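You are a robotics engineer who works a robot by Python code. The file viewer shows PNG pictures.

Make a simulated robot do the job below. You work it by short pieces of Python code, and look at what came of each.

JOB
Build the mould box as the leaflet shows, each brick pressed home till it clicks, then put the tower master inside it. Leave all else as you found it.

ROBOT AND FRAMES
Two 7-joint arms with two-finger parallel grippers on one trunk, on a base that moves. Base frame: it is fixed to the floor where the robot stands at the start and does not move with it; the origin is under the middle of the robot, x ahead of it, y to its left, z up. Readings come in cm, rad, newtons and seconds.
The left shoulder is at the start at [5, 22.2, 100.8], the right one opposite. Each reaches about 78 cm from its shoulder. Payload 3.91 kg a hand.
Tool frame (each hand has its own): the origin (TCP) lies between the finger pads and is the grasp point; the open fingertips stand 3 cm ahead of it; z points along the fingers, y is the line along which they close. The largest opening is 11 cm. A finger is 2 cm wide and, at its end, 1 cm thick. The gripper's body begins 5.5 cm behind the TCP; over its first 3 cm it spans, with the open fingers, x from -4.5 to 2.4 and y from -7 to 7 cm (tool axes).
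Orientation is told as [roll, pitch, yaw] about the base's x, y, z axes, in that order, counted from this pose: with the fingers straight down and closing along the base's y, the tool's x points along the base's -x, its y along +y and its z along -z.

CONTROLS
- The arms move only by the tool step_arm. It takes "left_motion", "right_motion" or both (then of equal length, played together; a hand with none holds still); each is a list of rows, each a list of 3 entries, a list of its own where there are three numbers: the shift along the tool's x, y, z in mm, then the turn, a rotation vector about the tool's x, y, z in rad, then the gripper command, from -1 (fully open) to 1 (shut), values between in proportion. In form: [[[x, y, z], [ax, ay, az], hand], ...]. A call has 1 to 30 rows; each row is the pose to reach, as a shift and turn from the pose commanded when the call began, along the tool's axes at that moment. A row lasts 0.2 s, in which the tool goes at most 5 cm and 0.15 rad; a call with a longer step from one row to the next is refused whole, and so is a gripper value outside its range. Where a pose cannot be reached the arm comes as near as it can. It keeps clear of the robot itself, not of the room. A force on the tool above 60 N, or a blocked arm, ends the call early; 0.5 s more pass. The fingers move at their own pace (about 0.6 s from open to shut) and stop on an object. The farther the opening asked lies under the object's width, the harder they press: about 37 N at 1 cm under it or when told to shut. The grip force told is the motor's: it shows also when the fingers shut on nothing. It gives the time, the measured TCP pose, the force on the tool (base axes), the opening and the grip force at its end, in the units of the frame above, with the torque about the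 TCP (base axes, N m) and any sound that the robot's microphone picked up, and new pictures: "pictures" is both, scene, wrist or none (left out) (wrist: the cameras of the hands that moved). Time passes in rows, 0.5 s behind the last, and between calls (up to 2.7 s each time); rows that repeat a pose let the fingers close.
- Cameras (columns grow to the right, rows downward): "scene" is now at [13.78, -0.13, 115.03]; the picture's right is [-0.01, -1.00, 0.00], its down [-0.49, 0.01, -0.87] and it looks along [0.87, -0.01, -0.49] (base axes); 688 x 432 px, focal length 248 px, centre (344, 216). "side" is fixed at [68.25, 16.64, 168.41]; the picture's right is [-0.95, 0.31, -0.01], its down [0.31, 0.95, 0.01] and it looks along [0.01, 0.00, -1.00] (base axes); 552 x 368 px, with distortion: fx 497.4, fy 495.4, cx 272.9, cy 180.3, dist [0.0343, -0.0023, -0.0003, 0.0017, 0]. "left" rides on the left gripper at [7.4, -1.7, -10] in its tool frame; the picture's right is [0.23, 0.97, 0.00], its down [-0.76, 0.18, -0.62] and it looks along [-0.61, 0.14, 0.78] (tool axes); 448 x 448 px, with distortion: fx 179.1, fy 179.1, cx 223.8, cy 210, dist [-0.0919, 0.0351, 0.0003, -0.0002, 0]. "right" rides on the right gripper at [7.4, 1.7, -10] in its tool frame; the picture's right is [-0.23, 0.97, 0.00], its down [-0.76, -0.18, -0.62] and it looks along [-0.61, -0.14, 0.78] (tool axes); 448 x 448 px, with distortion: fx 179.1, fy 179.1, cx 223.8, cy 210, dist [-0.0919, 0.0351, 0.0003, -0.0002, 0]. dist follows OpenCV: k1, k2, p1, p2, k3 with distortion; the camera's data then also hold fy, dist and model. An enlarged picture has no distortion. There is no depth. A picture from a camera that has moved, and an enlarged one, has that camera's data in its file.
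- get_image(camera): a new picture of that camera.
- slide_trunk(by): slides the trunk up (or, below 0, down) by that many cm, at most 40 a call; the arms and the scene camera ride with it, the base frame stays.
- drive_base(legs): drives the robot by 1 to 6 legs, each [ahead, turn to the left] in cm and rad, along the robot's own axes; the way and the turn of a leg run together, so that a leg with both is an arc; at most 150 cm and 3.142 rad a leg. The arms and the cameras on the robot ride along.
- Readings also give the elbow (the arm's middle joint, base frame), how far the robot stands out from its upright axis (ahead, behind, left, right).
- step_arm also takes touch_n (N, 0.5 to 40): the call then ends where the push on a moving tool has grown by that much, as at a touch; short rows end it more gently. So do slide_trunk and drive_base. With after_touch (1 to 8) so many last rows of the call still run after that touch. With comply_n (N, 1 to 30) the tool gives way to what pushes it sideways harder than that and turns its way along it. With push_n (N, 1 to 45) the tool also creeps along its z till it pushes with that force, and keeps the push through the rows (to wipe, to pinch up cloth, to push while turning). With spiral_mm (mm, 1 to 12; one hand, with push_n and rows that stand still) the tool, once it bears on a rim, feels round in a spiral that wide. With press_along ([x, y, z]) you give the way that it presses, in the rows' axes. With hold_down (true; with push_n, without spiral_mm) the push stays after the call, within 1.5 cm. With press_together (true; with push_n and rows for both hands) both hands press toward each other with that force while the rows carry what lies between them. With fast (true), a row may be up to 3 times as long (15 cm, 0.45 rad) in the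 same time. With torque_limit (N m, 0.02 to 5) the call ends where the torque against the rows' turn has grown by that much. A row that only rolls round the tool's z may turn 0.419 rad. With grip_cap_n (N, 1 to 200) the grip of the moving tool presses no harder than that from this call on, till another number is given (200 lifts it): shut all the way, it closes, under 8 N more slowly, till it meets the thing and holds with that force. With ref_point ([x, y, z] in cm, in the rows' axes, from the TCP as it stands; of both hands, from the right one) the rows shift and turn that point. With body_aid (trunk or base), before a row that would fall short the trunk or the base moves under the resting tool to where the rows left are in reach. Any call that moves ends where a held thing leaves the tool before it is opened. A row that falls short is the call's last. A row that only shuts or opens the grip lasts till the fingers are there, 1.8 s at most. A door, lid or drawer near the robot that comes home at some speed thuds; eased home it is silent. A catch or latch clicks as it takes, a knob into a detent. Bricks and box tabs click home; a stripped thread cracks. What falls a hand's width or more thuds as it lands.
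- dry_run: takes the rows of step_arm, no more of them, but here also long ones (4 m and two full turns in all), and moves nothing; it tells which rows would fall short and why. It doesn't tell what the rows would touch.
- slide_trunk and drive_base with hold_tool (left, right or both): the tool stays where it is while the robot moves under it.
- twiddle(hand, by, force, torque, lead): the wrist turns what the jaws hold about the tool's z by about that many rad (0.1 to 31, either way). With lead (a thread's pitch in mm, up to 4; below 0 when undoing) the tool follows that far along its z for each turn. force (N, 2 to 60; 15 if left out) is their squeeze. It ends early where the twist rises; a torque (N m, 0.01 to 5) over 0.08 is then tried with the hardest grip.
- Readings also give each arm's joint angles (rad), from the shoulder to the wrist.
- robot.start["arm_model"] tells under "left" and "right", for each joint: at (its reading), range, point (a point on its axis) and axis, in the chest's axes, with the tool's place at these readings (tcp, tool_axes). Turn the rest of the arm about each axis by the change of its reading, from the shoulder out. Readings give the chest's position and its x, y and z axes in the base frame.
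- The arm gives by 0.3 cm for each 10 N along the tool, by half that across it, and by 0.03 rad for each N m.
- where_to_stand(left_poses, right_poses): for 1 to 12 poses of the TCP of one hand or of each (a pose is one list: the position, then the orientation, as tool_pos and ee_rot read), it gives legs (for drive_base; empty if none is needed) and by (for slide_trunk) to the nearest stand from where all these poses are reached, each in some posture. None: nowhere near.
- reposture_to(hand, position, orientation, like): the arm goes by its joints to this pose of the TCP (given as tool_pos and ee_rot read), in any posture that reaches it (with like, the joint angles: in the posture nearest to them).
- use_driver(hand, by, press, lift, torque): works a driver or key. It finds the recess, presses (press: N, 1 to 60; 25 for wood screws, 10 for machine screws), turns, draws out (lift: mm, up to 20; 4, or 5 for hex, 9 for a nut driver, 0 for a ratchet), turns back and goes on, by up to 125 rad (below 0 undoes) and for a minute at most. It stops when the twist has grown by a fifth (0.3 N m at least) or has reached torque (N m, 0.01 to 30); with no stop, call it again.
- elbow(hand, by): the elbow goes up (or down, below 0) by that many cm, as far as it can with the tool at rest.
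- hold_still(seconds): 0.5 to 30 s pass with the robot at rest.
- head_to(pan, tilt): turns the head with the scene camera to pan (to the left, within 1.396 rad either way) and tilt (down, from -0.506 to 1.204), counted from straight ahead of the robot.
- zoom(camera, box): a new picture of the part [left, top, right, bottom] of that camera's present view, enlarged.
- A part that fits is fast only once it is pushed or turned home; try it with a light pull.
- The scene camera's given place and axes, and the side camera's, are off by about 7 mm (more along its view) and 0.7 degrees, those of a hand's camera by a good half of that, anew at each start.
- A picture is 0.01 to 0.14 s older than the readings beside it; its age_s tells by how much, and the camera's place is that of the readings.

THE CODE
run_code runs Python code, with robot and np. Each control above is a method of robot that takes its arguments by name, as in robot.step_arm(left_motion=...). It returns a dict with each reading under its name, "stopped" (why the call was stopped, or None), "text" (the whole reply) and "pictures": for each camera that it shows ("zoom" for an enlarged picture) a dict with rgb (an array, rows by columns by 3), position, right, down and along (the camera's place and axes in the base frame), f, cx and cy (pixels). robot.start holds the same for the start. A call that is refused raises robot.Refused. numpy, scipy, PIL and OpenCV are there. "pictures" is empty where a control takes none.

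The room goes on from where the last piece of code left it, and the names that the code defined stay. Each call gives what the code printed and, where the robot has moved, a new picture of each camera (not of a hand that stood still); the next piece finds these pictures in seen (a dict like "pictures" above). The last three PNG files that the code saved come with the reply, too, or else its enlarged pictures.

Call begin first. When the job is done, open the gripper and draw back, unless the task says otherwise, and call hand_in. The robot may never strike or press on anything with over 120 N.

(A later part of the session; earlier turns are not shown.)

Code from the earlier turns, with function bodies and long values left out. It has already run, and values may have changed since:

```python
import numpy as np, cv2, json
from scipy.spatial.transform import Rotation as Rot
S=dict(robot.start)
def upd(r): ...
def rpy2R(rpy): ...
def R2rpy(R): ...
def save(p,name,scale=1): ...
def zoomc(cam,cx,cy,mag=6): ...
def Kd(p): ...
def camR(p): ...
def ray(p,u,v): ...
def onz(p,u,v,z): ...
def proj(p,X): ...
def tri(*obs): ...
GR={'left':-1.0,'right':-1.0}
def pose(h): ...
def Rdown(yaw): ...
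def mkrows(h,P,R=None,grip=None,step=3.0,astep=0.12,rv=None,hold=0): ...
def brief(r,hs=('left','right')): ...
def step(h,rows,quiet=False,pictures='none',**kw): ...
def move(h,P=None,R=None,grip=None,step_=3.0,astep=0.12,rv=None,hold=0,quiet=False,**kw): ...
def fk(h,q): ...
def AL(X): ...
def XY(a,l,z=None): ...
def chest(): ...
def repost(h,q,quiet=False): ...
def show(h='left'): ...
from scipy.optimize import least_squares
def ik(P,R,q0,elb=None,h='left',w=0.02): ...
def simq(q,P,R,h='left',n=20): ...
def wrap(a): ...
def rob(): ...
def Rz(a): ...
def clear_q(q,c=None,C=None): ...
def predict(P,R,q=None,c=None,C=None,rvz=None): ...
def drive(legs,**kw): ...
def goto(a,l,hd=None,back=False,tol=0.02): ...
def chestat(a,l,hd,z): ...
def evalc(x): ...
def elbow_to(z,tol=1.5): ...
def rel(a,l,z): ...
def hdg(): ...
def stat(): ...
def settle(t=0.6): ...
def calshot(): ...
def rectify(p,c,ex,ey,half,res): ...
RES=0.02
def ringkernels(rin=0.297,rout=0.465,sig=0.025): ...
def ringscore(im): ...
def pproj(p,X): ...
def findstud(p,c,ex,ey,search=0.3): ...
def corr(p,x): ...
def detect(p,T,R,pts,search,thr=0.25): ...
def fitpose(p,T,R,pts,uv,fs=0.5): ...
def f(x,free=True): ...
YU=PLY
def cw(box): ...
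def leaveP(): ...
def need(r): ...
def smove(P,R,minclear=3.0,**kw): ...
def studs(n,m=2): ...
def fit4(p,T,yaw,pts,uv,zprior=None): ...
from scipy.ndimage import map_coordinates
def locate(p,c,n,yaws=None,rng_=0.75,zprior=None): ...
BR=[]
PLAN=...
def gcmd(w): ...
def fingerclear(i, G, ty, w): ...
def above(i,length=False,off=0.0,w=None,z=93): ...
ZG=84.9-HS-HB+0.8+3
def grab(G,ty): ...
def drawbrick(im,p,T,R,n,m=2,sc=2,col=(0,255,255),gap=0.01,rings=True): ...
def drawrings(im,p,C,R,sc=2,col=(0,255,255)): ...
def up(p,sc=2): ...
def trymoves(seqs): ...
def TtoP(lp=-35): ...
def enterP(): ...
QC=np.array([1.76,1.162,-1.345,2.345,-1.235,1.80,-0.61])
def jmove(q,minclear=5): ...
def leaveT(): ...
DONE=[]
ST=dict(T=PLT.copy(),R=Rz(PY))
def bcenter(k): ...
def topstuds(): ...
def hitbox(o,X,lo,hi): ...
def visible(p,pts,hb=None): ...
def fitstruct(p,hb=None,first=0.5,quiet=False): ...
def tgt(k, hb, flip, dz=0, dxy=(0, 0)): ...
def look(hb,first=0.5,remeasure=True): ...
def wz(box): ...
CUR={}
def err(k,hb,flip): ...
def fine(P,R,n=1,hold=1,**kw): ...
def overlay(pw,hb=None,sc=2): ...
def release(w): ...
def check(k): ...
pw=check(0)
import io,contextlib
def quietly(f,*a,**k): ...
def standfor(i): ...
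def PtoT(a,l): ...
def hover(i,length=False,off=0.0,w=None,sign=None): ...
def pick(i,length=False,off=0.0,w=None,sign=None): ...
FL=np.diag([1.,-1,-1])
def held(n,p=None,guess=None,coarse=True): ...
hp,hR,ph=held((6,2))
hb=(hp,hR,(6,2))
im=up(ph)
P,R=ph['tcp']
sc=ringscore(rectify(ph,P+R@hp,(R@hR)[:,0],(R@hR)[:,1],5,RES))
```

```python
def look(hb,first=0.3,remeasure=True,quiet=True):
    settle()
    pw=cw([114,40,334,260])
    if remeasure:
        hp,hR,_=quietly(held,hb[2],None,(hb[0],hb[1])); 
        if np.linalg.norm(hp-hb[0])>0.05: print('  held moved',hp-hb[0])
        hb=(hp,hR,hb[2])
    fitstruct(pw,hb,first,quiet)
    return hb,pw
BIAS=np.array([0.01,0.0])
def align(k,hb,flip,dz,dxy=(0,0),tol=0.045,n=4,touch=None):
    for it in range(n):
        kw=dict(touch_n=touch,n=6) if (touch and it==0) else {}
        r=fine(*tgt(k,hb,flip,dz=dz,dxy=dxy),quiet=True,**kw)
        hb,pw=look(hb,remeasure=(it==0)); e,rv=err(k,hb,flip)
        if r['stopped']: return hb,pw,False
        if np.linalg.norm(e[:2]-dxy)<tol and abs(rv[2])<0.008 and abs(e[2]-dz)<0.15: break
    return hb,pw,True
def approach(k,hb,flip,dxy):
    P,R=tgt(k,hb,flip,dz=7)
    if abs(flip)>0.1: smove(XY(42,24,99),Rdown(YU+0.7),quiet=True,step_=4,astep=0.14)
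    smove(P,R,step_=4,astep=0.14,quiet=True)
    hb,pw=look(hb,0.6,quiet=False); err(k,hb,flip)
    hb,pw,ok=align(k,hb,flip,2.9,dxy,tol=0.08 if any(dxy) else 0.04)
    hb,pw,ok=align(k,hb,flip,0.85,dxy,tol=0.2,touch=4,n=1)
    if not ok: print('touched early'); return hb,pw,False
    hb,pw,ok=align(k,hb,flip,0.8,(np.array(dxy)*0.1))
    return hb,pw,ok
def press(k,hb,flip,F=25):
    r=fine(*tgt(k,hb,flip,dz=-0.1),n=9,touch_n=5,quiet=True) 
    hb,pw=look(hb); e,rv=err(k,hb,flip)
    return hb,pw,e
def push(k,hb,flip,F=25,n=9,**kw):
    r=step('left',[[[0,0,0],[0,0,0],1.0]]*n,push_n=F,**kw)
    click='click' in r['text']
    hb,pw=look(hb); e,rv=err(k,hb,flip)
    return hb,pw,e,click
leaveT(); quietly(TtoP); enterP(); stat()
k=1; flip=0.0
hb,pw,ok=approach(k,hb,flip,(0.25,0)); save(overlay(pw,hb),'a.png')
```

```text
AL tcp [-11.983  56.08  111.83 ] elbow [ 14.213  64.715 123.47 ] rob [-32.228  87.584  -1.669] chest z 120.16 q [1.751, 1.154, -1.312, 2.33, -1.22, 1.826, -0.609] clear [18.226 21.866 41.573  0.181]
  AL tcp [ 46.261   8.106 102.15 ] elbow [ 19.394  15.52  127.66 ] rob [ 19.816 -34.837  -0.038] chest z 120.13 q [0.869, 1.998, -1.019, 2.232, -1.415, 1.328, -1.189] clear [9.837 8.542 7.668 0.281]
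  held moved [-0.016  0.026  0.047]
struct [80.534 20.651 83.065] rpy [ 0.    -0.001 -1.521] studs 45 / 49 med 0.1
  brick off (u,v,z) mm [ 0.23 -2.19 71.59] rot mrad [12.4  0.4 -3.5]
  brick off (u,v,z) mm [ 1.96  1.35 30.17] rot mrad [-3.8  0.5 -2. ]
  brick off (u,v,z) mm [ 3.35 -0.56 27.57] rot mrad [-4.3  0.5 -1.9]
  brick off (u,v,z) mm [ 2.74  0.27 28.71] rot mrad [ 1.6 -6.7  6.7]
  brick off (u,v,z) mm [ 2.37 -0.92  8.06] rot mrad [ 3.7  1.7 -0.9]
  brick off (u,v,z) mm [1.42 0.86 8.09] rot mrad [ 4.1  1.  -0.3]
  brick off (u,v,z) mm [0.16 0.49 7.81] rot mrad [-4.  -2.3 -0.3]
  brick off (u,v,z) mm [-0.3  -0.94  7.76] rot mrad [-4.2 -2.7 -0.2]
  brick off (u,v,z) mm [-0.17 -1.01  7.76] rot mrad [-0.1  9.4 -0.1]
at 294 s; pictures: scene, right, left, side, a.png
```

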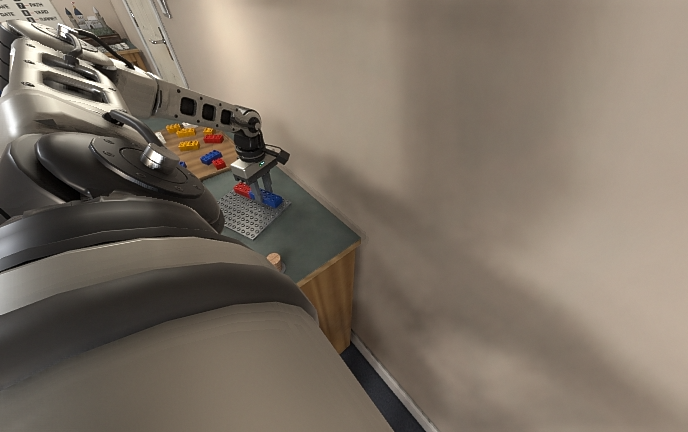

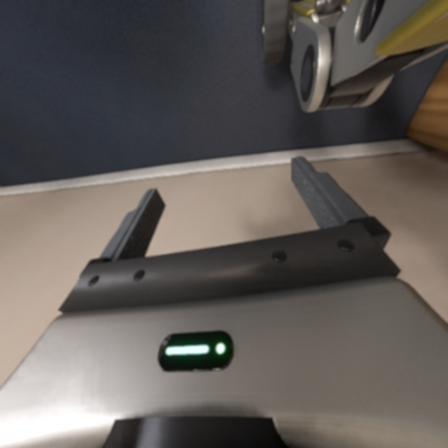

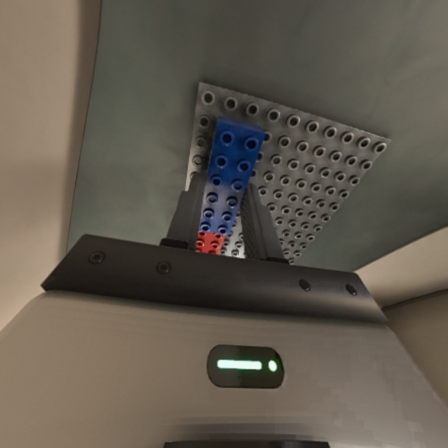

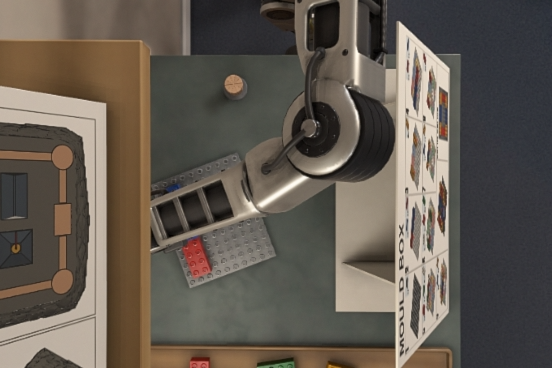

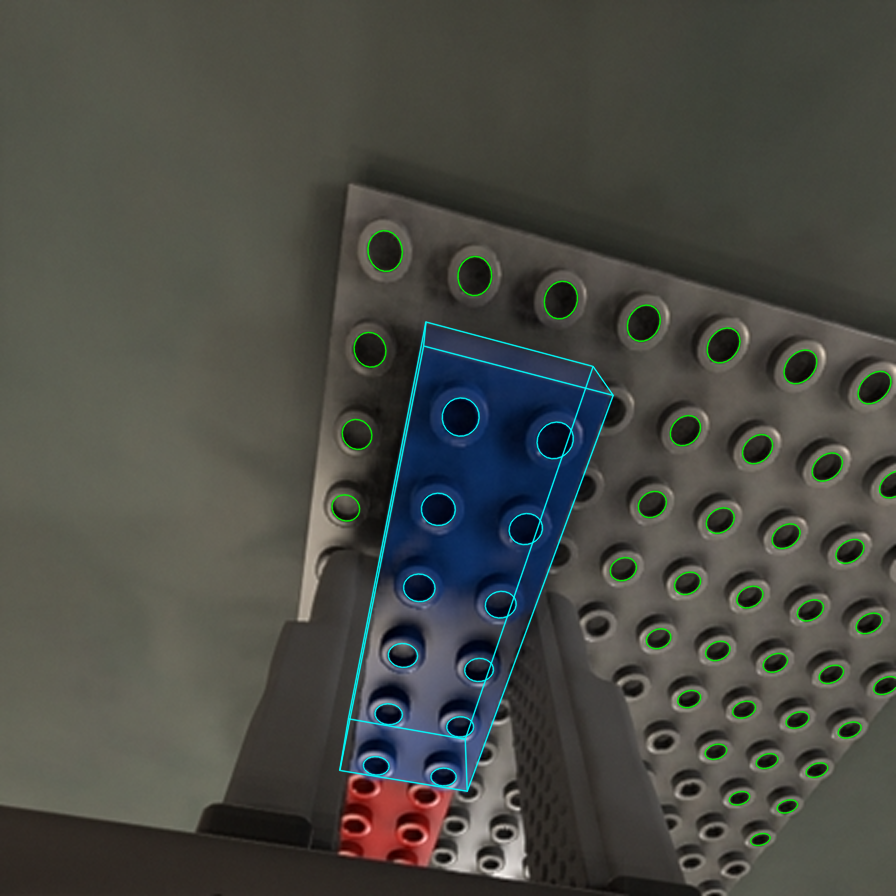

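```python
def nudge(d,quiet=True,n=1,**kw):
    # shift along the structure's axes, cm
    dt=CUR['p'][1].T@(ST['R']@np.array(d,float))*10
    return step('left',[[(dt*i/n).tolist(),[0,0,0],GR['left']] for i in range(1,n+1)],quiet=quiet,**kw)
e,rv=err(k,hb,flip)
for it in range(6):
    d=np.array([0.02-e[0],-e[1],0])*0.7; print('cmd',d*10); nudge(d)
    hb,pw=look(hb,remeasure=False); e,rv=err(k,hb,flip)
save(pw,'a.png')
```

```text
brick off (u,v,z) mm [-0.17 -1.01  7.76] rot mrad [-0.1  9.4 -0.1]
cmd [0.259 0.707 0.   ]
  brick off (u,v,z) mm [-0.15 -0.99  7.76] rot mrad [-0.1  9.4 -0.1]
cmd [0.246 0.696 0.   ]
  brick off (u,v,z) mm [0.36 0.95 8.54] rot mrad [-1.2  8.9 -0.1]
cmd [-0.114 -0.668  0.   ]
  brick off (u,v,z) mm [ 0.77 -0.03  8.63] rot mrad [-0.2  9.7 -0.2]
cmd [-0.397  0.023  0.   ]
  brick off (u,v,z) mm [0.39 0.15 8.49] rot mrad [-1.5  8.5 -1.1]
cmd [-0.131 -0.104  0.   ]
  brick off (u,v,z) mm [0.33 0.16 8.55] rot mrad [-1.4  8.6 -1.1]
cmd [-0.092 -0.113  0.   ]
  brick off (u,v,z) mm [0.37 0.16 8.52] rot mrad [-1.4  8.5 -1.1]
at 301 s; pictures: scene, side, a.png
```

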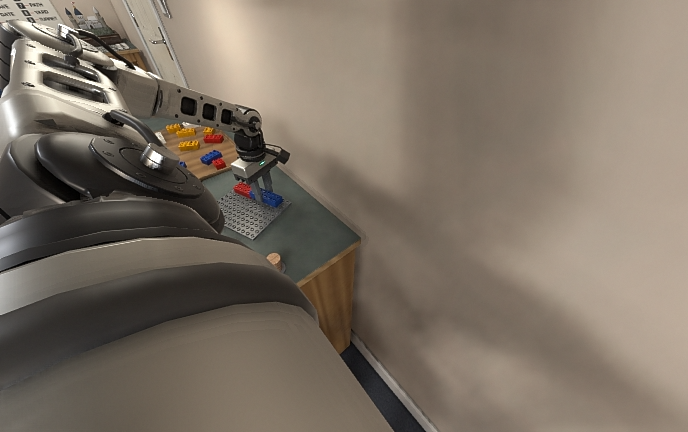

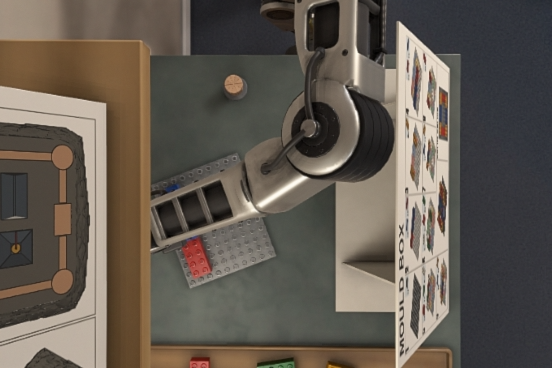

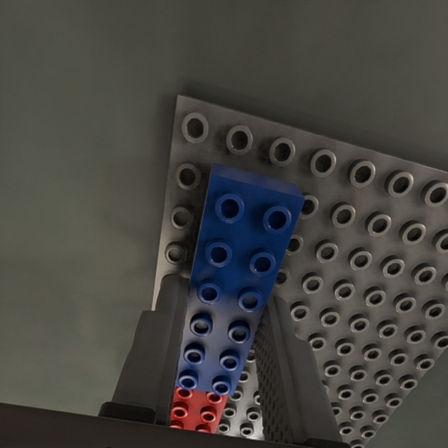

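```python
def lower(k,hb,flip,e):
    r=nudge([0,0,-e[2]-0.1],n=9,touch_n=5)
    hb,pw=look(hb); e,rv=err(k,hb,flip); return hb,pw,e
hb,pw,e=lower(k,hb,flip,e)
if e[2]<0.42 and np.abs(e[:2]).max()<0.1:
    hb,pw,e,click=push(k,hb,flip,F=30)
save(pw,'a.png')
```

```text
t=302.7 L pos [85.56, 18.11, 87.09] rot [-0.001, -0.008, 1.625] F [-0.3, -0.9, 0.7] T [-0.02, 0.02, -0.01] w 3.07 g 36.9 | stop: stopped in row 8 (left hand): the force on the tool changed by as much as was asked; the commanded pose now lies on the row's line, as far along as the tool got stops so far: 1 stopped in row 8 (left hand): the force on the tool changed by as much as was asked; the commanded pose now lies on the row's line, as far along as the tool got
  brick off (u,v,z) mm [ 0.17 -0.1   3.61] rot mrad [ 4.6  7.9 -1.3]
t=305.2 L pos [85.45, 18.03, 86.96] rot [-0.01, 0.0, 1.624] F [-2.8, -2.0, 28.6] T [-0.25, 0.15, -0.06] w 3.07 g 36.8 | stop: None stops so far: 1
  brick off (u,v,z) mm [ 0.01 -0.2   2.85] rot mrad [ 9.8  1.9 -0.8]
at 306 s; pictures: scene, left, side, a.png
```

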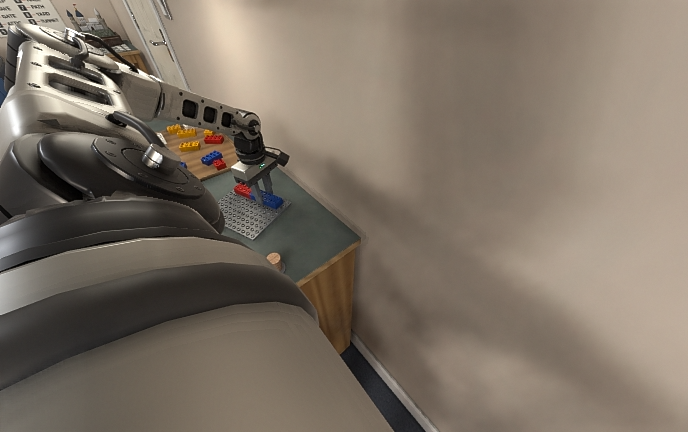

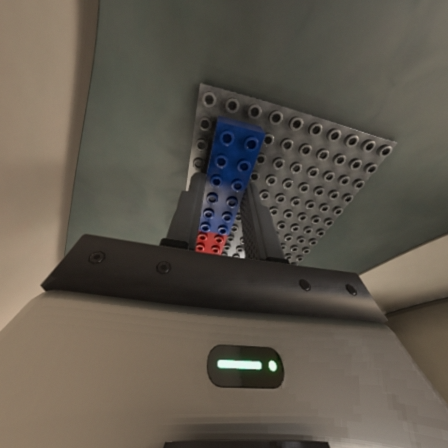

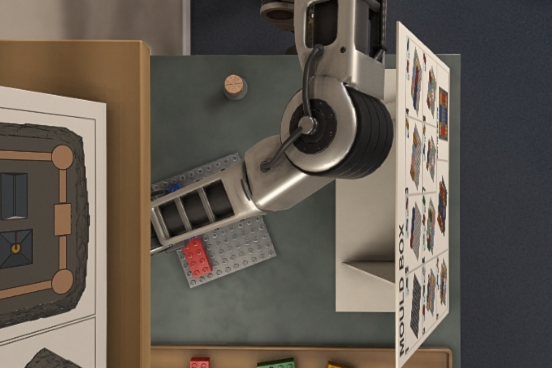

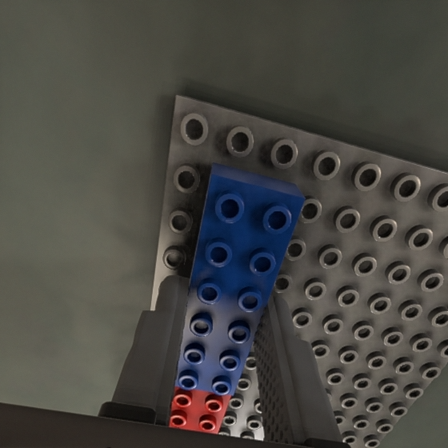

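```python
hb,pw,e,click=push(k,hb,flip,F=42); save(pw,'a.png')
```

```text
t=307.8 L pos [85.54, 18.12, 86.57] rot [-0.011, -0.007, 1.625] F [-5.0, -5.5, 40.9] T [-0.18, 0.2, -0.12] w 3.07 g 36.8 | stop: None heard: click stops so far: 1
  brick off (u,v,z) mm [-0.08 -0.1  -0.1 ] rot mrad [10.1  2.1 -1. ]
at 308 s; pictures: scene, left, side, a.png
```

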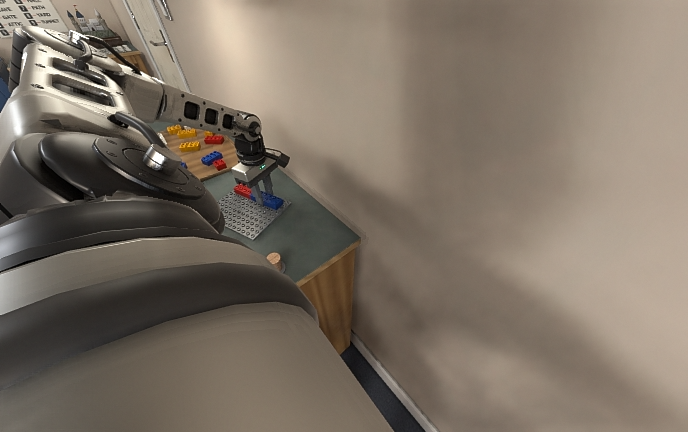

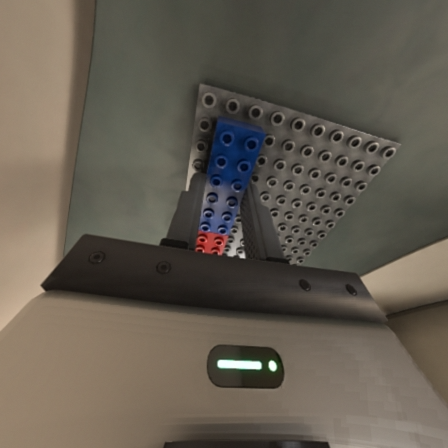

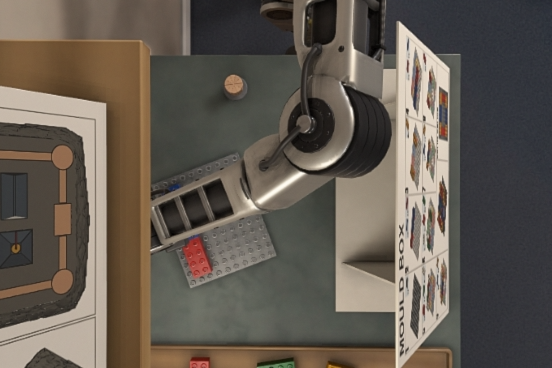

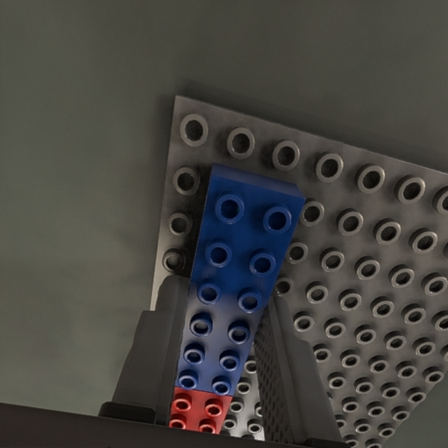

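```python
def release(w):
    for it in range(2):
        f=S['left_wrist_force'][2]; dz=(f-4)*0.3
        if f>9: step('left',[[[0,0,-dz],[0,0,0],1.0]]*2,quiet=True)
    f=S['left_wrist_force']
    r0=step('left',[[[0,0,0],[0,0,0],gcmd(w)]]*2,quiet=True)
    r=step('left',[[[0,0,-z],[0,0,0],gcmd(w)] for z in (8,16,30,50,70)],quiet=True)
    print('released at',f,'now',S['left_wrist_force'],'w',S['left_width'], [l for l in (r0['text']+'\n'+r['text']).split('\n') if 'heard' in l])
def grab2(i,off,ty):
    b=BR[i]; dirv=lambda ty:np.array([np.cos(ty),np.sin(ty),0])
    fine(b['T']-off*dirv(ty)+[0,0,3.6],Rdown(ty),n=2,quiet=True); settle()
    p=cw([159,100,299,240])
    T,yaw,k,e=locate(p,b['T'],b['n'],yaws=b['yaw']+np.arange(-0.05,0.06,0.025),rng_=0.5)
    assert k>=b['n']*2-3 and e<1.2 and np.linalg.norm(T-b['T'])<0.5,(T-b['T'],k,e)
    ty+=yaw-b['yaw']
    r=fine(T-off*dirv(ty)+[0,0,1.45],Rdown(ty),n=5,touch_n=6,quiet=True)
    if r['stopped']: raise RuntimeError('touch on the way down')
    r=step('left',[[[0,0,0],[0,0,0],1.0]]*3)
def pick(i,length=False,off=0.0,w=None,sign=None):
    p,G,ty=hover(i,length,off,w,sign); grab2(i,off,ty)
    n=BR[i]['n']; nm=(2,n) if length else (n,2)
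    assert abs(S['left_width']-(nm[1]*1.6-0.15))<0.25
    smove(pose('left')[0]+[0,0,6],pose('left')[1],quiet=True); settle()
    hp,hR,ph=held(nm,None,(np.array([-off,0,1.49]),FL))
    BR[i]['on']=False; save(np.hstack([p['rgb'],ph['rgb']]),'a.png')
    return (hp,hR,nm)
release(4.4); DONE.append(1); pw=check(1); save(pw,'b.png')
leaveP(); quietly(PtoT,*standfor(4)); print(rob())
hb=pick(4); stat()
```

```text
released at [0.0, -2.3, 10.2] now [0.1, 0.1, -0.4] w 4.43 []
struct [80.642 20.703 83.072] rpy [ 0.002 -0.001 -1.518] studs 70 / 74 med 0.12
  placed brick off mm [ 0.005 -0.131  0.195] 12
  AL tcp [ 50.121 -12.947 111.66 ] elbow [ 39.616  13.195 124.27 ] rob [ 19.752 -34.868  -0.042] chest z 119.88 q [1.878, 1.157, -1.454, 2.332, -1.196, 1.77, -0.63] clear [12.54   7.492  4.133  0.181]
[-30.673  79.414  -1.673]
Traceback (most recent call last):
  File "code55", line 30, in <module>
    hb=pick(4); stat()
  File "code55", line 21, in pick
    p,G,ty=hover(i,length,off,w,sign); grab2(i,off,ty)
           ~~~~~^^^^^^^^^^^^^^^^^^^^^
  File "code49", line 28, in hover
    sc_,ty,G,q,cl,cj=min(opts,key=lambda x:x[0]); assert sc_<10,(q,cl,cj)
                                                         ^^^^^^
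AssertionError: (array([ 0.389,  2.205, -1.753,  1.215, -0.291,  0.975, -0.331]), array([25.703,  8.39 , 10.188,  0.374]), array([-3.445,  8.032, 10.188,  0.183]))
at 336 s; pictures: scene, right, left, side, b.png
```

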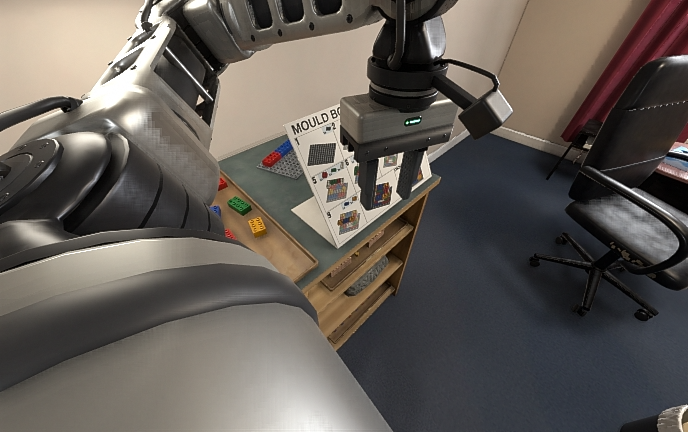

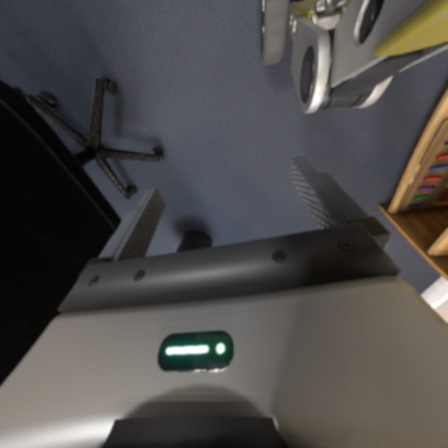

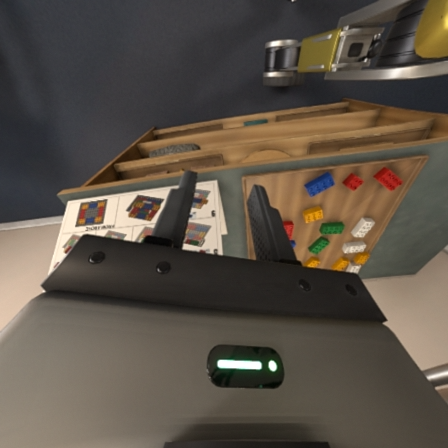

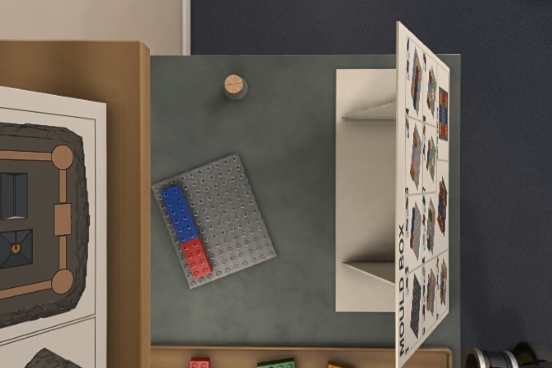

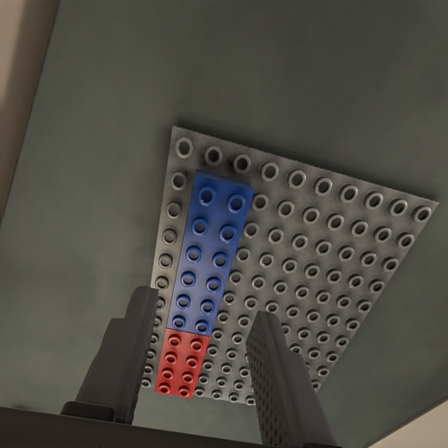

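```python
QM,e,el=ik(np.array([6,60,-17.]),Rdown(2.2),np.array([0.7,2.0,-1.2,1.7,-1.2,1.2,-1.2]),np.array([-5,48,8.]),w=0.01); print(QM,e,el)
for l in (86,90,94):
    print(l,np.min([clear_q(QC+(QM-QC)*t,*chestat(-30.5,l,-1.6,121)) for t in np.linspace(0,1,12)],0))
for l in (60,66,72): print(l,clear_q(QM,*chestat(-30.5,l,-1.57,121)))
def straight(l):
    r0=rob(); d=(l-r0[1])/np.sin(r0[2]); a=r0[0]+d*np.cos(r0[2])
    assert a<-29.2,a
    need(drive([[d,0]]))
def face(hd,tol=0.02):
    for it in range(3):
        e=wrap(hd-rob()[2])
        if abs(e)<tol: break
        need(drive([[0,e]]))
def swingout(l):
    jmove(QM)
    if rob()[1]-l>3:
        quietly(face,-np.pi/2-0.005); quietly(straight,l)
def leaveT():
    P,R=pose('left'); assert P[2]>90
    if P[2]<99:
        a=AL(P); rl=rob()[1]
        trymoves([[(XY(aa,ll,100),R)] for aa,ll in ((min(a[0],38),a[1]),(min(a[0],38),max(a[1],60)),(np.clip(a[0],18,38),max(min(a[1],rl-20),60)),(28,max(rl-20,62)),(30,a[1]))])
    if abs(S['chest position'][2]-121)>0.8: upd(robot.slide_trunk(by=121-S['chest position'][2]))
    if rob()[1]<90:
        jmove(QM); need(quietly(goto,-32.5,94,None,back=True))
    try: jmove(QC)
    except RuntimeError:
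        jmove(QM); jmove(QC)
    stat()
def fetch(i,**kw):
    a,l=standfor(i); leaveP(); quietly(PtoT,a,max(l,94)); swingout(l); print('stand',rob())
    return pick(i,**kw)
need(goto(-31,94,None,back=True))
swingout(standfor(4)[1]); stat()
hb=pick(4); stat()
```

```text
[ 0.97   2.495 -1.497  1.877 -1.183  1.158 -1.624] 0.0015142089066446627 [-13.533  41.733  12.869]
86 [ 6.254 11.34  26.659  0.07 ]
90 [ 9.585 11.34  26.659  0.07 ]
94 [13.212 11.34  26.659  0.07 ]
60 [ 6.981 11.237 26.343  0.07 ]
66 [10.194 11.237 26.343  0.07 ]
72 [14.888 11.237 26.343  0.07 ]
drive [[0.0, 0.12]] -> [-30.799  79.448  -1.547] t 336.6 stop: None
drive [[-14.55, 0.0]] -> [-30.764  93.623  -1.544] t 338.2 stop: None
  AL tcp [ 28.914  72.698 102.84 ] elbow [ 11.053  92.299 133.09 ] rob [-30.985  79.138  -1.571] chest z 119.8 q [0.953, 2.498, -1.494, 1.876, -1.168, 1.15, -1.63] clear [20.271 12.46  26.928  0.068]
finger gap ((np.float64(3.53), 2), array([38.633, 68.786]), array([43.934, 76.342]))
relocated [-0.154  0.042 -0.068] -0.0017 8 0.04
t=353.2 L pos [92.53, 63.16, 86.34] rot [0.001, 0.002, 2.345] F [-0.7, -0.6, -0.5] T [0.0, 0.04, -0.02] w 3.04 g 36.9 | stop: None stops so far: 1
held: pos in tool [-0.06   0.044  1.381] rot [-0.     0.003 -0.001] studs 8 rms 0.21
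  AL tcp [41.163 72.486 92.25 ] elbow [ 19.227  80.09  128.31 ] rob [-30.991  79.125  -1.571] chest z 119.87 q [0.613, 1.995, -1.71, 1.19, -0.644, 0.881, -0.108] clear [28.851 13.126 10.1    0.571]
at 355 s; pictures: scene, right, left, side, a.png
```

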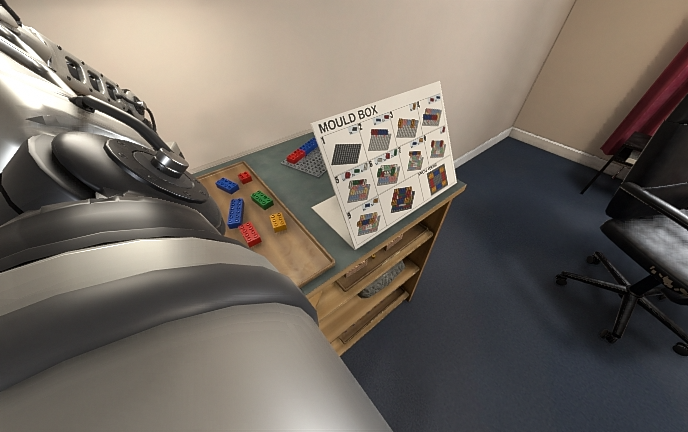

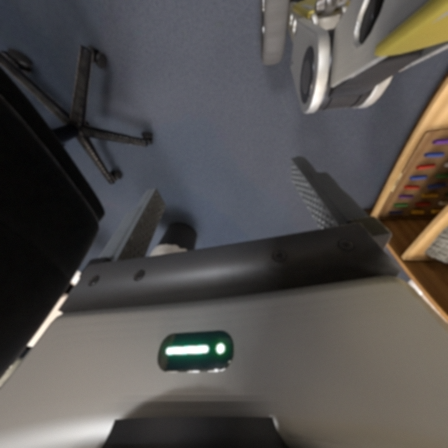

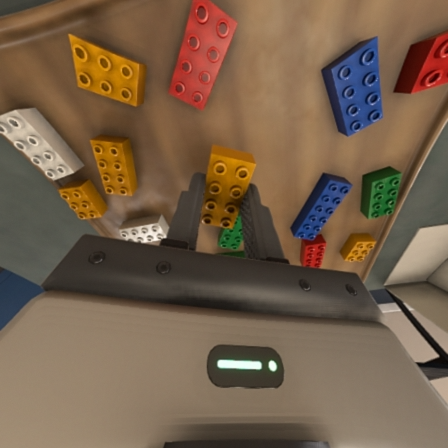

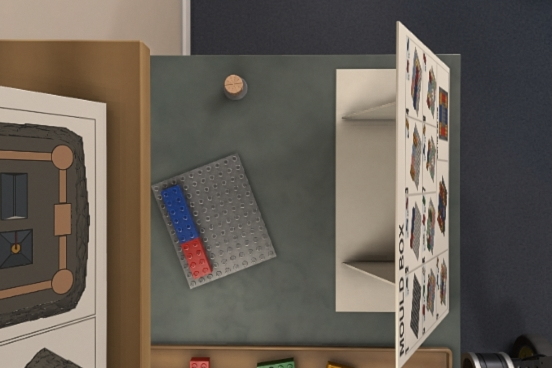

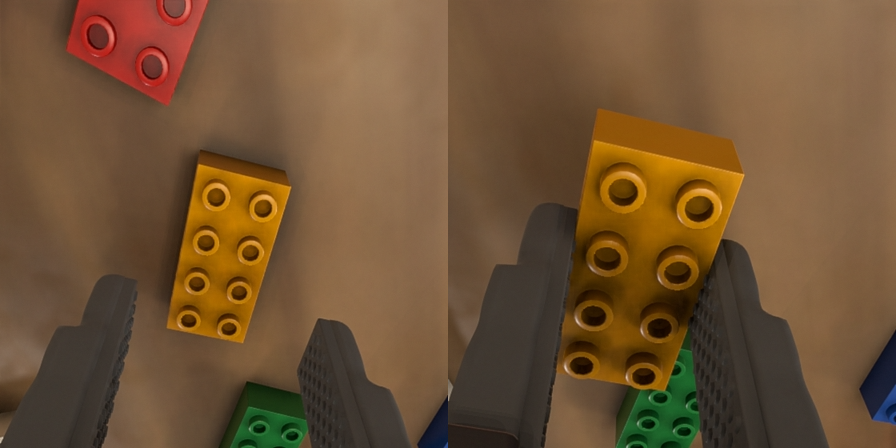

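```python
def err(k,hb,flip,tag=None):
    P,R=CUR['p']; Tb=P+R@hb[0]; Rb=R@hb[1]
    e=ST['R'].T@(Tb-ST['T'])-bcenter(k); rv=Rot.from_matrix(ST['R'].T@Rb@Rz(flip).T).as_rotvec()
    if tag: print(' ',tag,'off (u,v,z) mm',(e*10).round(1),'rot mrad',(rv*1000).round(0),'F',S['left_wrist_force'])
    return e,rv
def align(k,hb,flip,dz,dxy=(0,0),tol=0.04,n=7,ztol=0.15,rot=True):
    goal=np.r_[dxy,dz]
    for it in range(n):
        e,rv=err(k,hb,flip); d=goal-e
        rok=(abs(rv[2])<0.007 and np.abs(rv[:2]).max()<0.015) or not rot
        if np.abs(d[:2]).max()<tol and rok and abs(d[2])<ztol: break
        if np.linalg.norm(d)>0.6 or not rok:
            g=1.0 if np.linalg.norm(d)>0.6 else 0.7; t=e+d*g
            r=fine(*tgt(k,hb,flip,dz=t[2],dxy=t[:2]),quiet=True)
        else:
            if abs(d[2])<ztol*0.7: d[2]=0
            r=nudge(d*0.7)
        hb,pw=look(hb,remeasure=False)
    return hb
def approach(k,hb,flip,dxy,tol=0.05):
    P,R=tgt(k,hb,flip,dz=7)
    if abs(flip)>0.1: smove(XY(42,24,99),Rdown(YU+0.7),quiet=True,step_=4,astep=0.14)
    smove(P,R,step_=4,astep=0.14,quiet=True)
    hb,pw=look(hb,0.6,quiet=False)
    hb=align(k,hb,flip,2.9,dxy,tol=0.1); hb,pw=look(hb); e,rv=err(k,hb,flip,'hover')
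    r=nudge([0,0,0.85-e[2]],n=8,touch_n=4); hb,pw=look(hb,remeasure=False); e,rv=err(k,hb,flip,'low')
    if r['stopped']: return hb,pw,False
    hb=align(k,hb,flip,0.8,np.array(dxy)*0.1,tol=tol); hb,pw=look(hb); e,rv=err(k,hb,flip,'aligned')
    return hb,pw,np.abs(e[:2]).max()<0.1
def lower(k,hb,flip):
    e,rv=err(k,hb,flip)
    r=quietly(nudge,[0,0,-e[2]-0.1],n=9,touch_n=5)
    hb,pw=look(hb); e,rv=err(k,hb,flip,'touch'); return hb,pw,e
def push(k,hb,flip,F=25,n=9,**kw):
    r=step('left',[[[0,0,0],[0,0,0],1.0]]*n,push_n=F,**kw)
    click='click' in r['text']
    hb,pw=look(hb); e,rv=err(k,hb,flip,'pushed')
    return hb,pw,e,click
def place(k,hb,flip,dxy,F=None):
    global HBL
    n=hb[2][0]*hb[2][1]; F=F or min(42,3.0*n+6)
    hb,pw,ok=approach(k,hb,flip,dxy); HBL=hb
    if ok:
        hb,pw,e=lower(k,hb,flip); HBL=hb
        if e[2]<0.46 and np.abs(e[:2]).max()<0.1:
            hb,pw,e,click=push(k,hb,flip,F); HBL=hb
            if click and abs(e[2])<0.1:
                release(hb[2][1]*1.6+1.0); DONE.append(k); pw=check(k); save(pw,'b.png'); print('PLACED',k); return True
    save(overlay(pw,hb),'b.png'); print('NOT PLACED'); return False
def deliver(lp=-35):
    leaveT(); quietly(TtoP,lp); enterP()
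deliver(); place(2,hb,np.pi/2,(0,-0.25)); stat()
```

```text
AL tcp [ -6.581  67.426 112.   ] elbow [ 17.853  80.958 123.48 ] rob [-32.597  94.45   -1.472] chest z 120.58 q [1.737, 1.157, -1.306, 2.344, -1.23, 1.817, -0.6] clear [25.42  18.976 38.238  0.169]
struct [80.558 20.82  83.061] rpy [ 0.    -0.    -1.518] studs 61 / 71 med 0.1
  hover off (u,v,z) mm [-0.8 -1.8 29.4] rot mrad [-1. -2. -1.] F [-0.2, 1.0, -0.4]
  low off (u,v,z) mm [ 1.  -1.1  7.7] rot mrad [-0. -3. -1.] F [0.0, 0.2, 0.4]
  aligned off (u,v,z) mm [-0.5 -0.1  7.7] rot mrad [-1. -2. -1.] F [0.9, 0.3, -0.5]
  touch off (u,v,z) mm [-0.   0.1  3.5] rot mrad [-1. -2.  2.] F [0.7, 0.4, 0.1]
t=407.7 L pos [80.39, 27.2, 86.33] rot [0.0, 0.007, -3.088] F [-1.1, -4.6, 29.8] T [-0.12, 0.23, -0.02] w 3.04 g 36.9 | stop: None heard: click stops so far: 1
  pushed off (u,v,z) mm [-0.   0.2  0.3] rot mrad [3. 0. 3.] F [-0.9, -4.2, 30.4]
released at [-0.4, -2.2, 7.3] now [-1.0, 0.1, 1.0] w 4.25 []
struct [80.646 20.775 83.087] rpy [-0.001 -0.001 -1.52 ] studs 78 / 84 med 0.1
  placed brick off mm [ 0.014 -0.039 -0.085] 8
PLACED 2
  AL tcp [40.467 34.735 92.87 ] elbow [ 22.257  16.453 125.07 ] rob [ 19.876 -34.661   0.008] chest z 120.57 q [0.602, 1.801, -1.272, 1.194, -1.098, 1.061, -0.354] clear [ 9.243 13.864 11.99   0.765]
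at 413 s; pictures: scene, right, left, side, b.png
```

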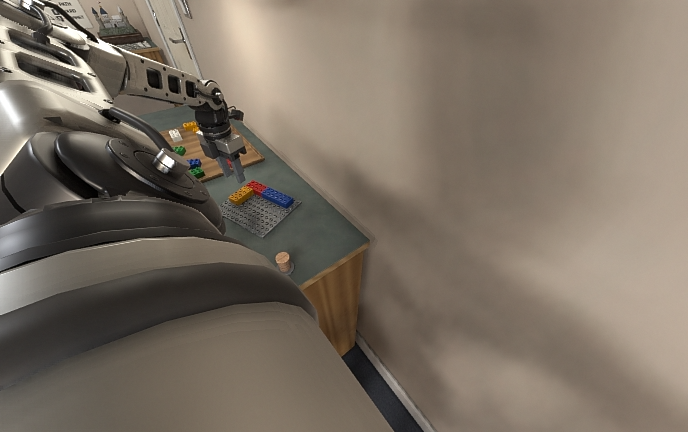

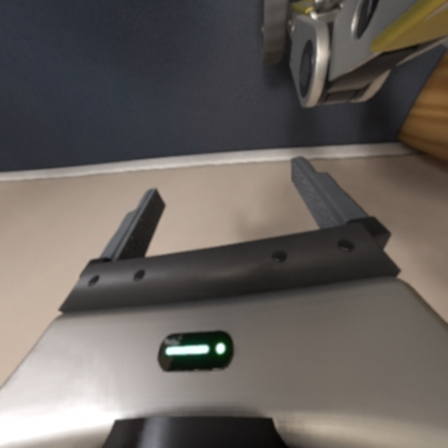

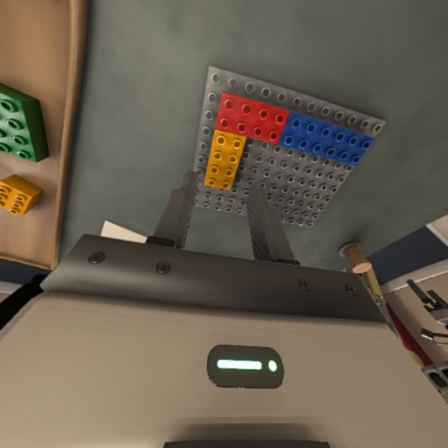

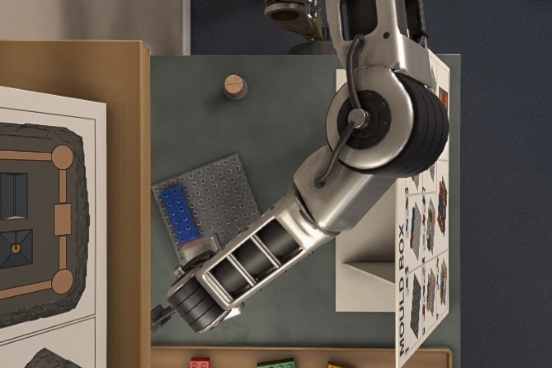

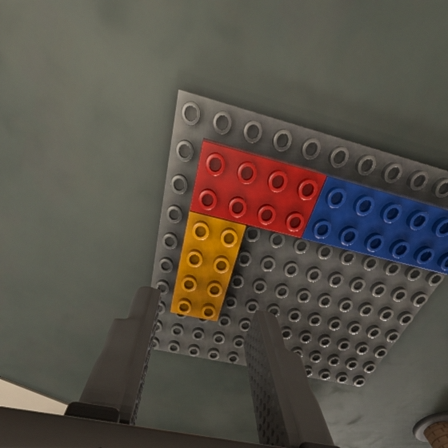

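```python
_fc=fingerclear
def fingerclear(i,G,ty,w,_fc=_fc):
    o=_fc(i,G,ty,w); assert o[0][0]>0.45,o
    assert RIMOK or (o[1][1]>52.3 and o[2][1]<91.8 and o[1][0]>4.3 and o[2][0]<53.0),('rim',o)
    return o
RIMOK=False
for i,b in enumerate(BR):
    if b['on']: print(i,b['col'],b['n'],_fc(i,b['T'],b['yaw'],5.0))
hb=fetch(3); deliver(); place(3,hb,np.pi/2,(0,-0.25)); stat()
```

```text
0 white 4 ((np.float64(1.88), 3), array([46.765, 86.559]), array([49.101, 94.142]))
1 yellow 3 ((np.float64(1.62), 3), array([47.564, 76.469]), array([54.871, 82.38 ]))
2 red 4 ((np.float64(1.3), 1), array([46.784, 68.459]), array([53.265, 75.39 ]))
3 yellow 4 ((np.float64(0.76), 0), array([41.408, 80.335]), array([46.174, 88.021]))
5 yellow 3 ((np.float64(0.46), 3), array([39.521, 87.353]), array([42.41, 95.04]))
6 blue 4 ((np.float64(0.34), 7), array([42.281, 55.579]), array([46.656, 63.317]))
7 red 2 ((np.float64(0.17), 6), array([43.887, 49.874]), array([45.977, 57.398]))
8 white 4 ((np.float64(2.2), 12), array([30.263, 85.107]), array([37.833, 87.385]))
9 green 4 ((np.float64(3.96), 13), array([28.026, 69.899]), array([33.712, 77.313]))
10 blue 6 ((np.float64(2.48), 11), array([28.833, 58.171]), array([34.056, 65.751]))
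11 green 4 ((np.float64(1.42), 10), array([30.377, 50.378]), array([33.436, 58.088]))
12 white 4 ((np.float64(2.95), 13), array([22.643, 82.147]), array([26.578, 89.909]))
13 green 4 ((np.float64(0.83), 9), array([19.367, 74.769]), array([27.013, 77.418]))
14 red 4 ((np.float64(1.86), 15), array([20.777, 58.303]), array([23.182, 65.9  ]))
15 yellow 3 ((np.float64(1.93), 14), array([19.214, 50.845]), array([23.099, 58.607]))
17 yellow 3 ((np.float64(2.4), 13), array([12.685, 67.217]), array([20.447, 71.087]))
19 red 4 ((np.float64(4.75), 20), array([ 4.25 , 83.893]), array([11.329, 90.179]))
20 red 2 ((np.float64(3.32), 19), array([ 3.665, 75.078]), array([10.939, 81.049]))
21 blue 4 ((np.float64(3.79), 17), array([ 3.122, 66.825]), array([10.668, 72.161]))
  AL tcp [ 49.171 -12.061 112.07 ] elbow [ 38.715  13.394 122.98 ] rob [ 19.866 -34.664   0.008] chest z 120.42 q [1.71, 1.131, -1.267, 2.339, -1.222, 1.836, -0.579] clear [12.139  8.305  5.09   0.171]
stand [-30.289  90.082  -1.58 ]
finger gap ((np.float64(0.76), 0), array([41.408, 80.335]), array([46.174, 88.021]))
relocated [-0.008  0.245 -0.181] 0.0011 8 0.05
t=449.5 L pos [98.4, 73.53, 86.41] rot [-0.001, -0.004, 2.436] F [-0.2, -0.7, 0.4] T [0.0, 0.03, 0.01] w 3.05 g 36.7 | stop: None stops so far: 1
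held: pos in tool [-0.098  0.045  1.549] rot [-0.     0.001 -0.001] studs 8 rms 0.18
  AL tcp [ -7.918  60.284 111.52 ] elbow [ 17.777  70.576 122.92 ] rob [-30.292  90.06   -1.58 ] chest z 120.53 q [1.688, 1.152, -1.274, 2.349, -1.253, 1.824, -0.599] clear [22.338 19.353 38.239  0.164]
struct [80.651 20.962 82.984] rpy [ 0.003 -0.001 -1.519] studs 53 / 76 med 0.12
  hover off (u,v,z) mm [ 0.7 -1.5 28.8] rot mrad [-2. -7.  3.] F [0.1, 0.1, 0.3]
  low off (u,v,z) mm [-1.6 -3.   7.8] rot mrad [-1. -5.  3.] F [-0.6, 0.3, -1.0]
  aligned off (u,v,z) mm [ 0.  -0.5  7.2] rot mrad [-2. -7.  4.] F [-0.5, 0.4, -0.8]
  touch off (u,v,z) mm [ 0.1 -1.4  4.6] rot mrad [-2. -7.  4.] F [-0.3, 0.2, 0.9]
NOT PLACED
  AL tcp [44.671 22.482 86.91 ] elbow [ 23.615  16.765 125.04 ] rob [ 19.729 -35.294  -0.012] chest z 120.84 q [0.562, 1.772, -1.295, 1.627, -1.386, 0.848, 0.178] clear [ 9.469 13.801  7.841  0.794]
at 492 s; pictures: scene, right, left, side, a.png, b.png
```

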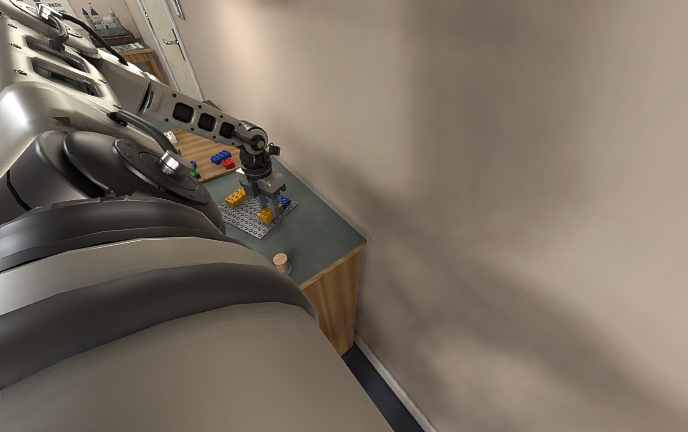

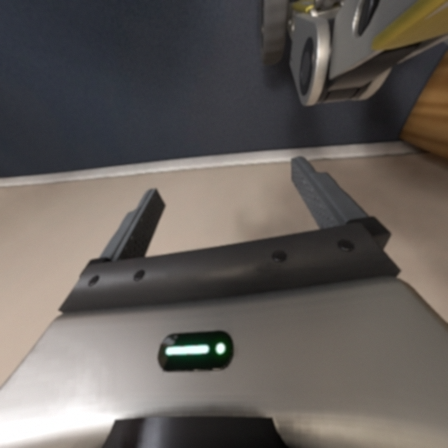

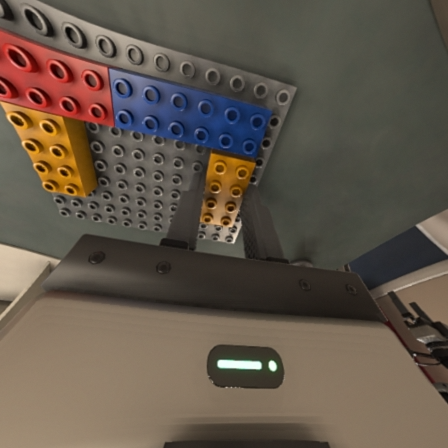

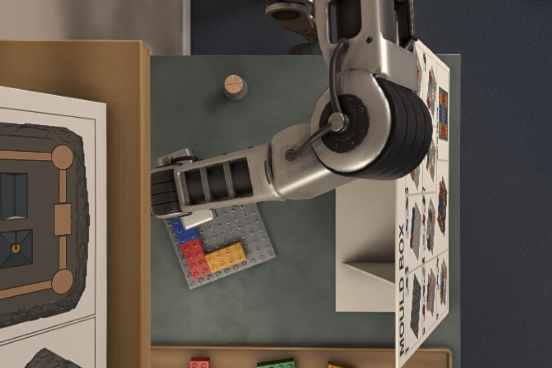

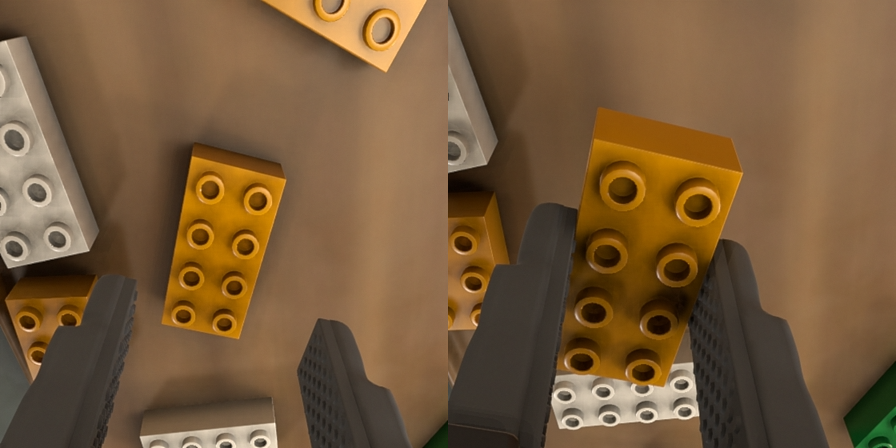

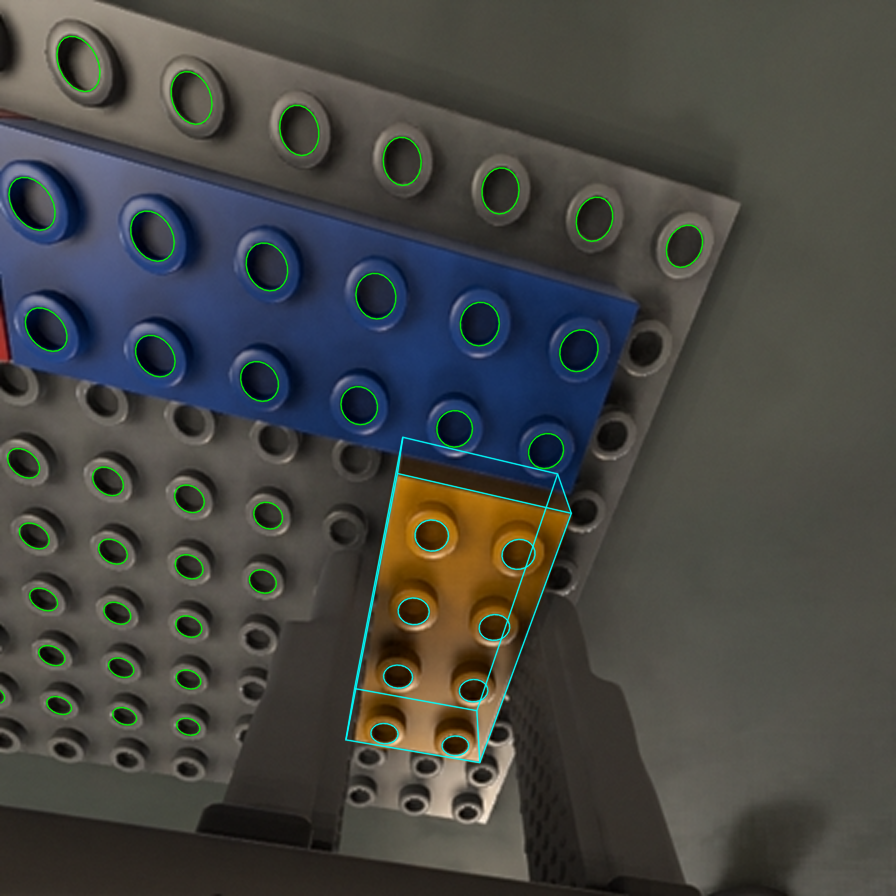

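```python
def seat(k,hb,flip,F=None,first=True):
    global HBL
    n=hb[2][0]*hb[2][1]; F=F or min(42,3.0*n+6)
    for it in range(5):
        if it>0 or not first:
            e,rv=err(k,hb,flip)
            nudge([0,0,0.3]); nudge([-e[0],-e[1],0]); hb,pw=look(hb,remeasure=False); err(k,hb,flip,'lifted')
        hb,pw,e=lower(k,hb,flip); HBL=hb
        if e[2]<0.43 and np.abs(e[:2]).max()<0.08:
            hb,pw,e,click=push(k,hb,flip,F); HBL=hb
            if click and abs(e[2])<0.1:
                release(hb[2][1]*1.6+1.0); DONE.append(k); pw=check(k); save(pw,'b.png'); print('PLACED',k); return True
            break
        if e[2]>0.6 or np.abs(e[:2]).max()>0.3: break
    save(overlay(pw,hb),'b.png'); print('NOT PLACED'); return False
def place(k,hb,flip,dxy,F=None):
    global HBL
    hb,pw,ok=approach(k,hb,flip,dxy); HBL=hb
    if ok: return seat(k,hb,flip,F)
    save(overlay(pw,hb),'b.png'); print('NOT PLACED'); return False
seat(3,HBL,np.pi/2,first=False)
```

```text
lifted off (u,v,z) mm [1.1 0.1 7.4] rot mrad [-1. -6.  4.] F [-0.6, -0.1, -0.2]
  touch off (u,v,z) mm [-0.2  0.1  3.8] rot mrad [-1. -6.  1.] F [0.6, 0.7, 0.2]
t=498.8 L pos [80.96, 14.43, 86.58] rot [0.002, 0.001, -3.088] F [-3.8, -0.9, 29.6] T [0.01, 0.26, -0.05] w 3.05 g 37.0 | stop: None heard: click stops so far: 1
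  pushed off (u,v,z) mm [-0.1  0.3  0.5] rot mrad [-2. -1.  1.] F [-4.1, -1.3, 29.6]
released at [-2.8, -0.5, 7.9] now [0.3, 0.0, -0.8] w 4.25 []
struct [80.729 20.851 83.036] rpy [ 0.002 -0.001 -1.515] studs 61 / 85 med 0.11
  placed brick off mm [-0.07   0.15   0.315] 8
PLACED 3
at 504 s; pictures: scene, left, side, b.png
```

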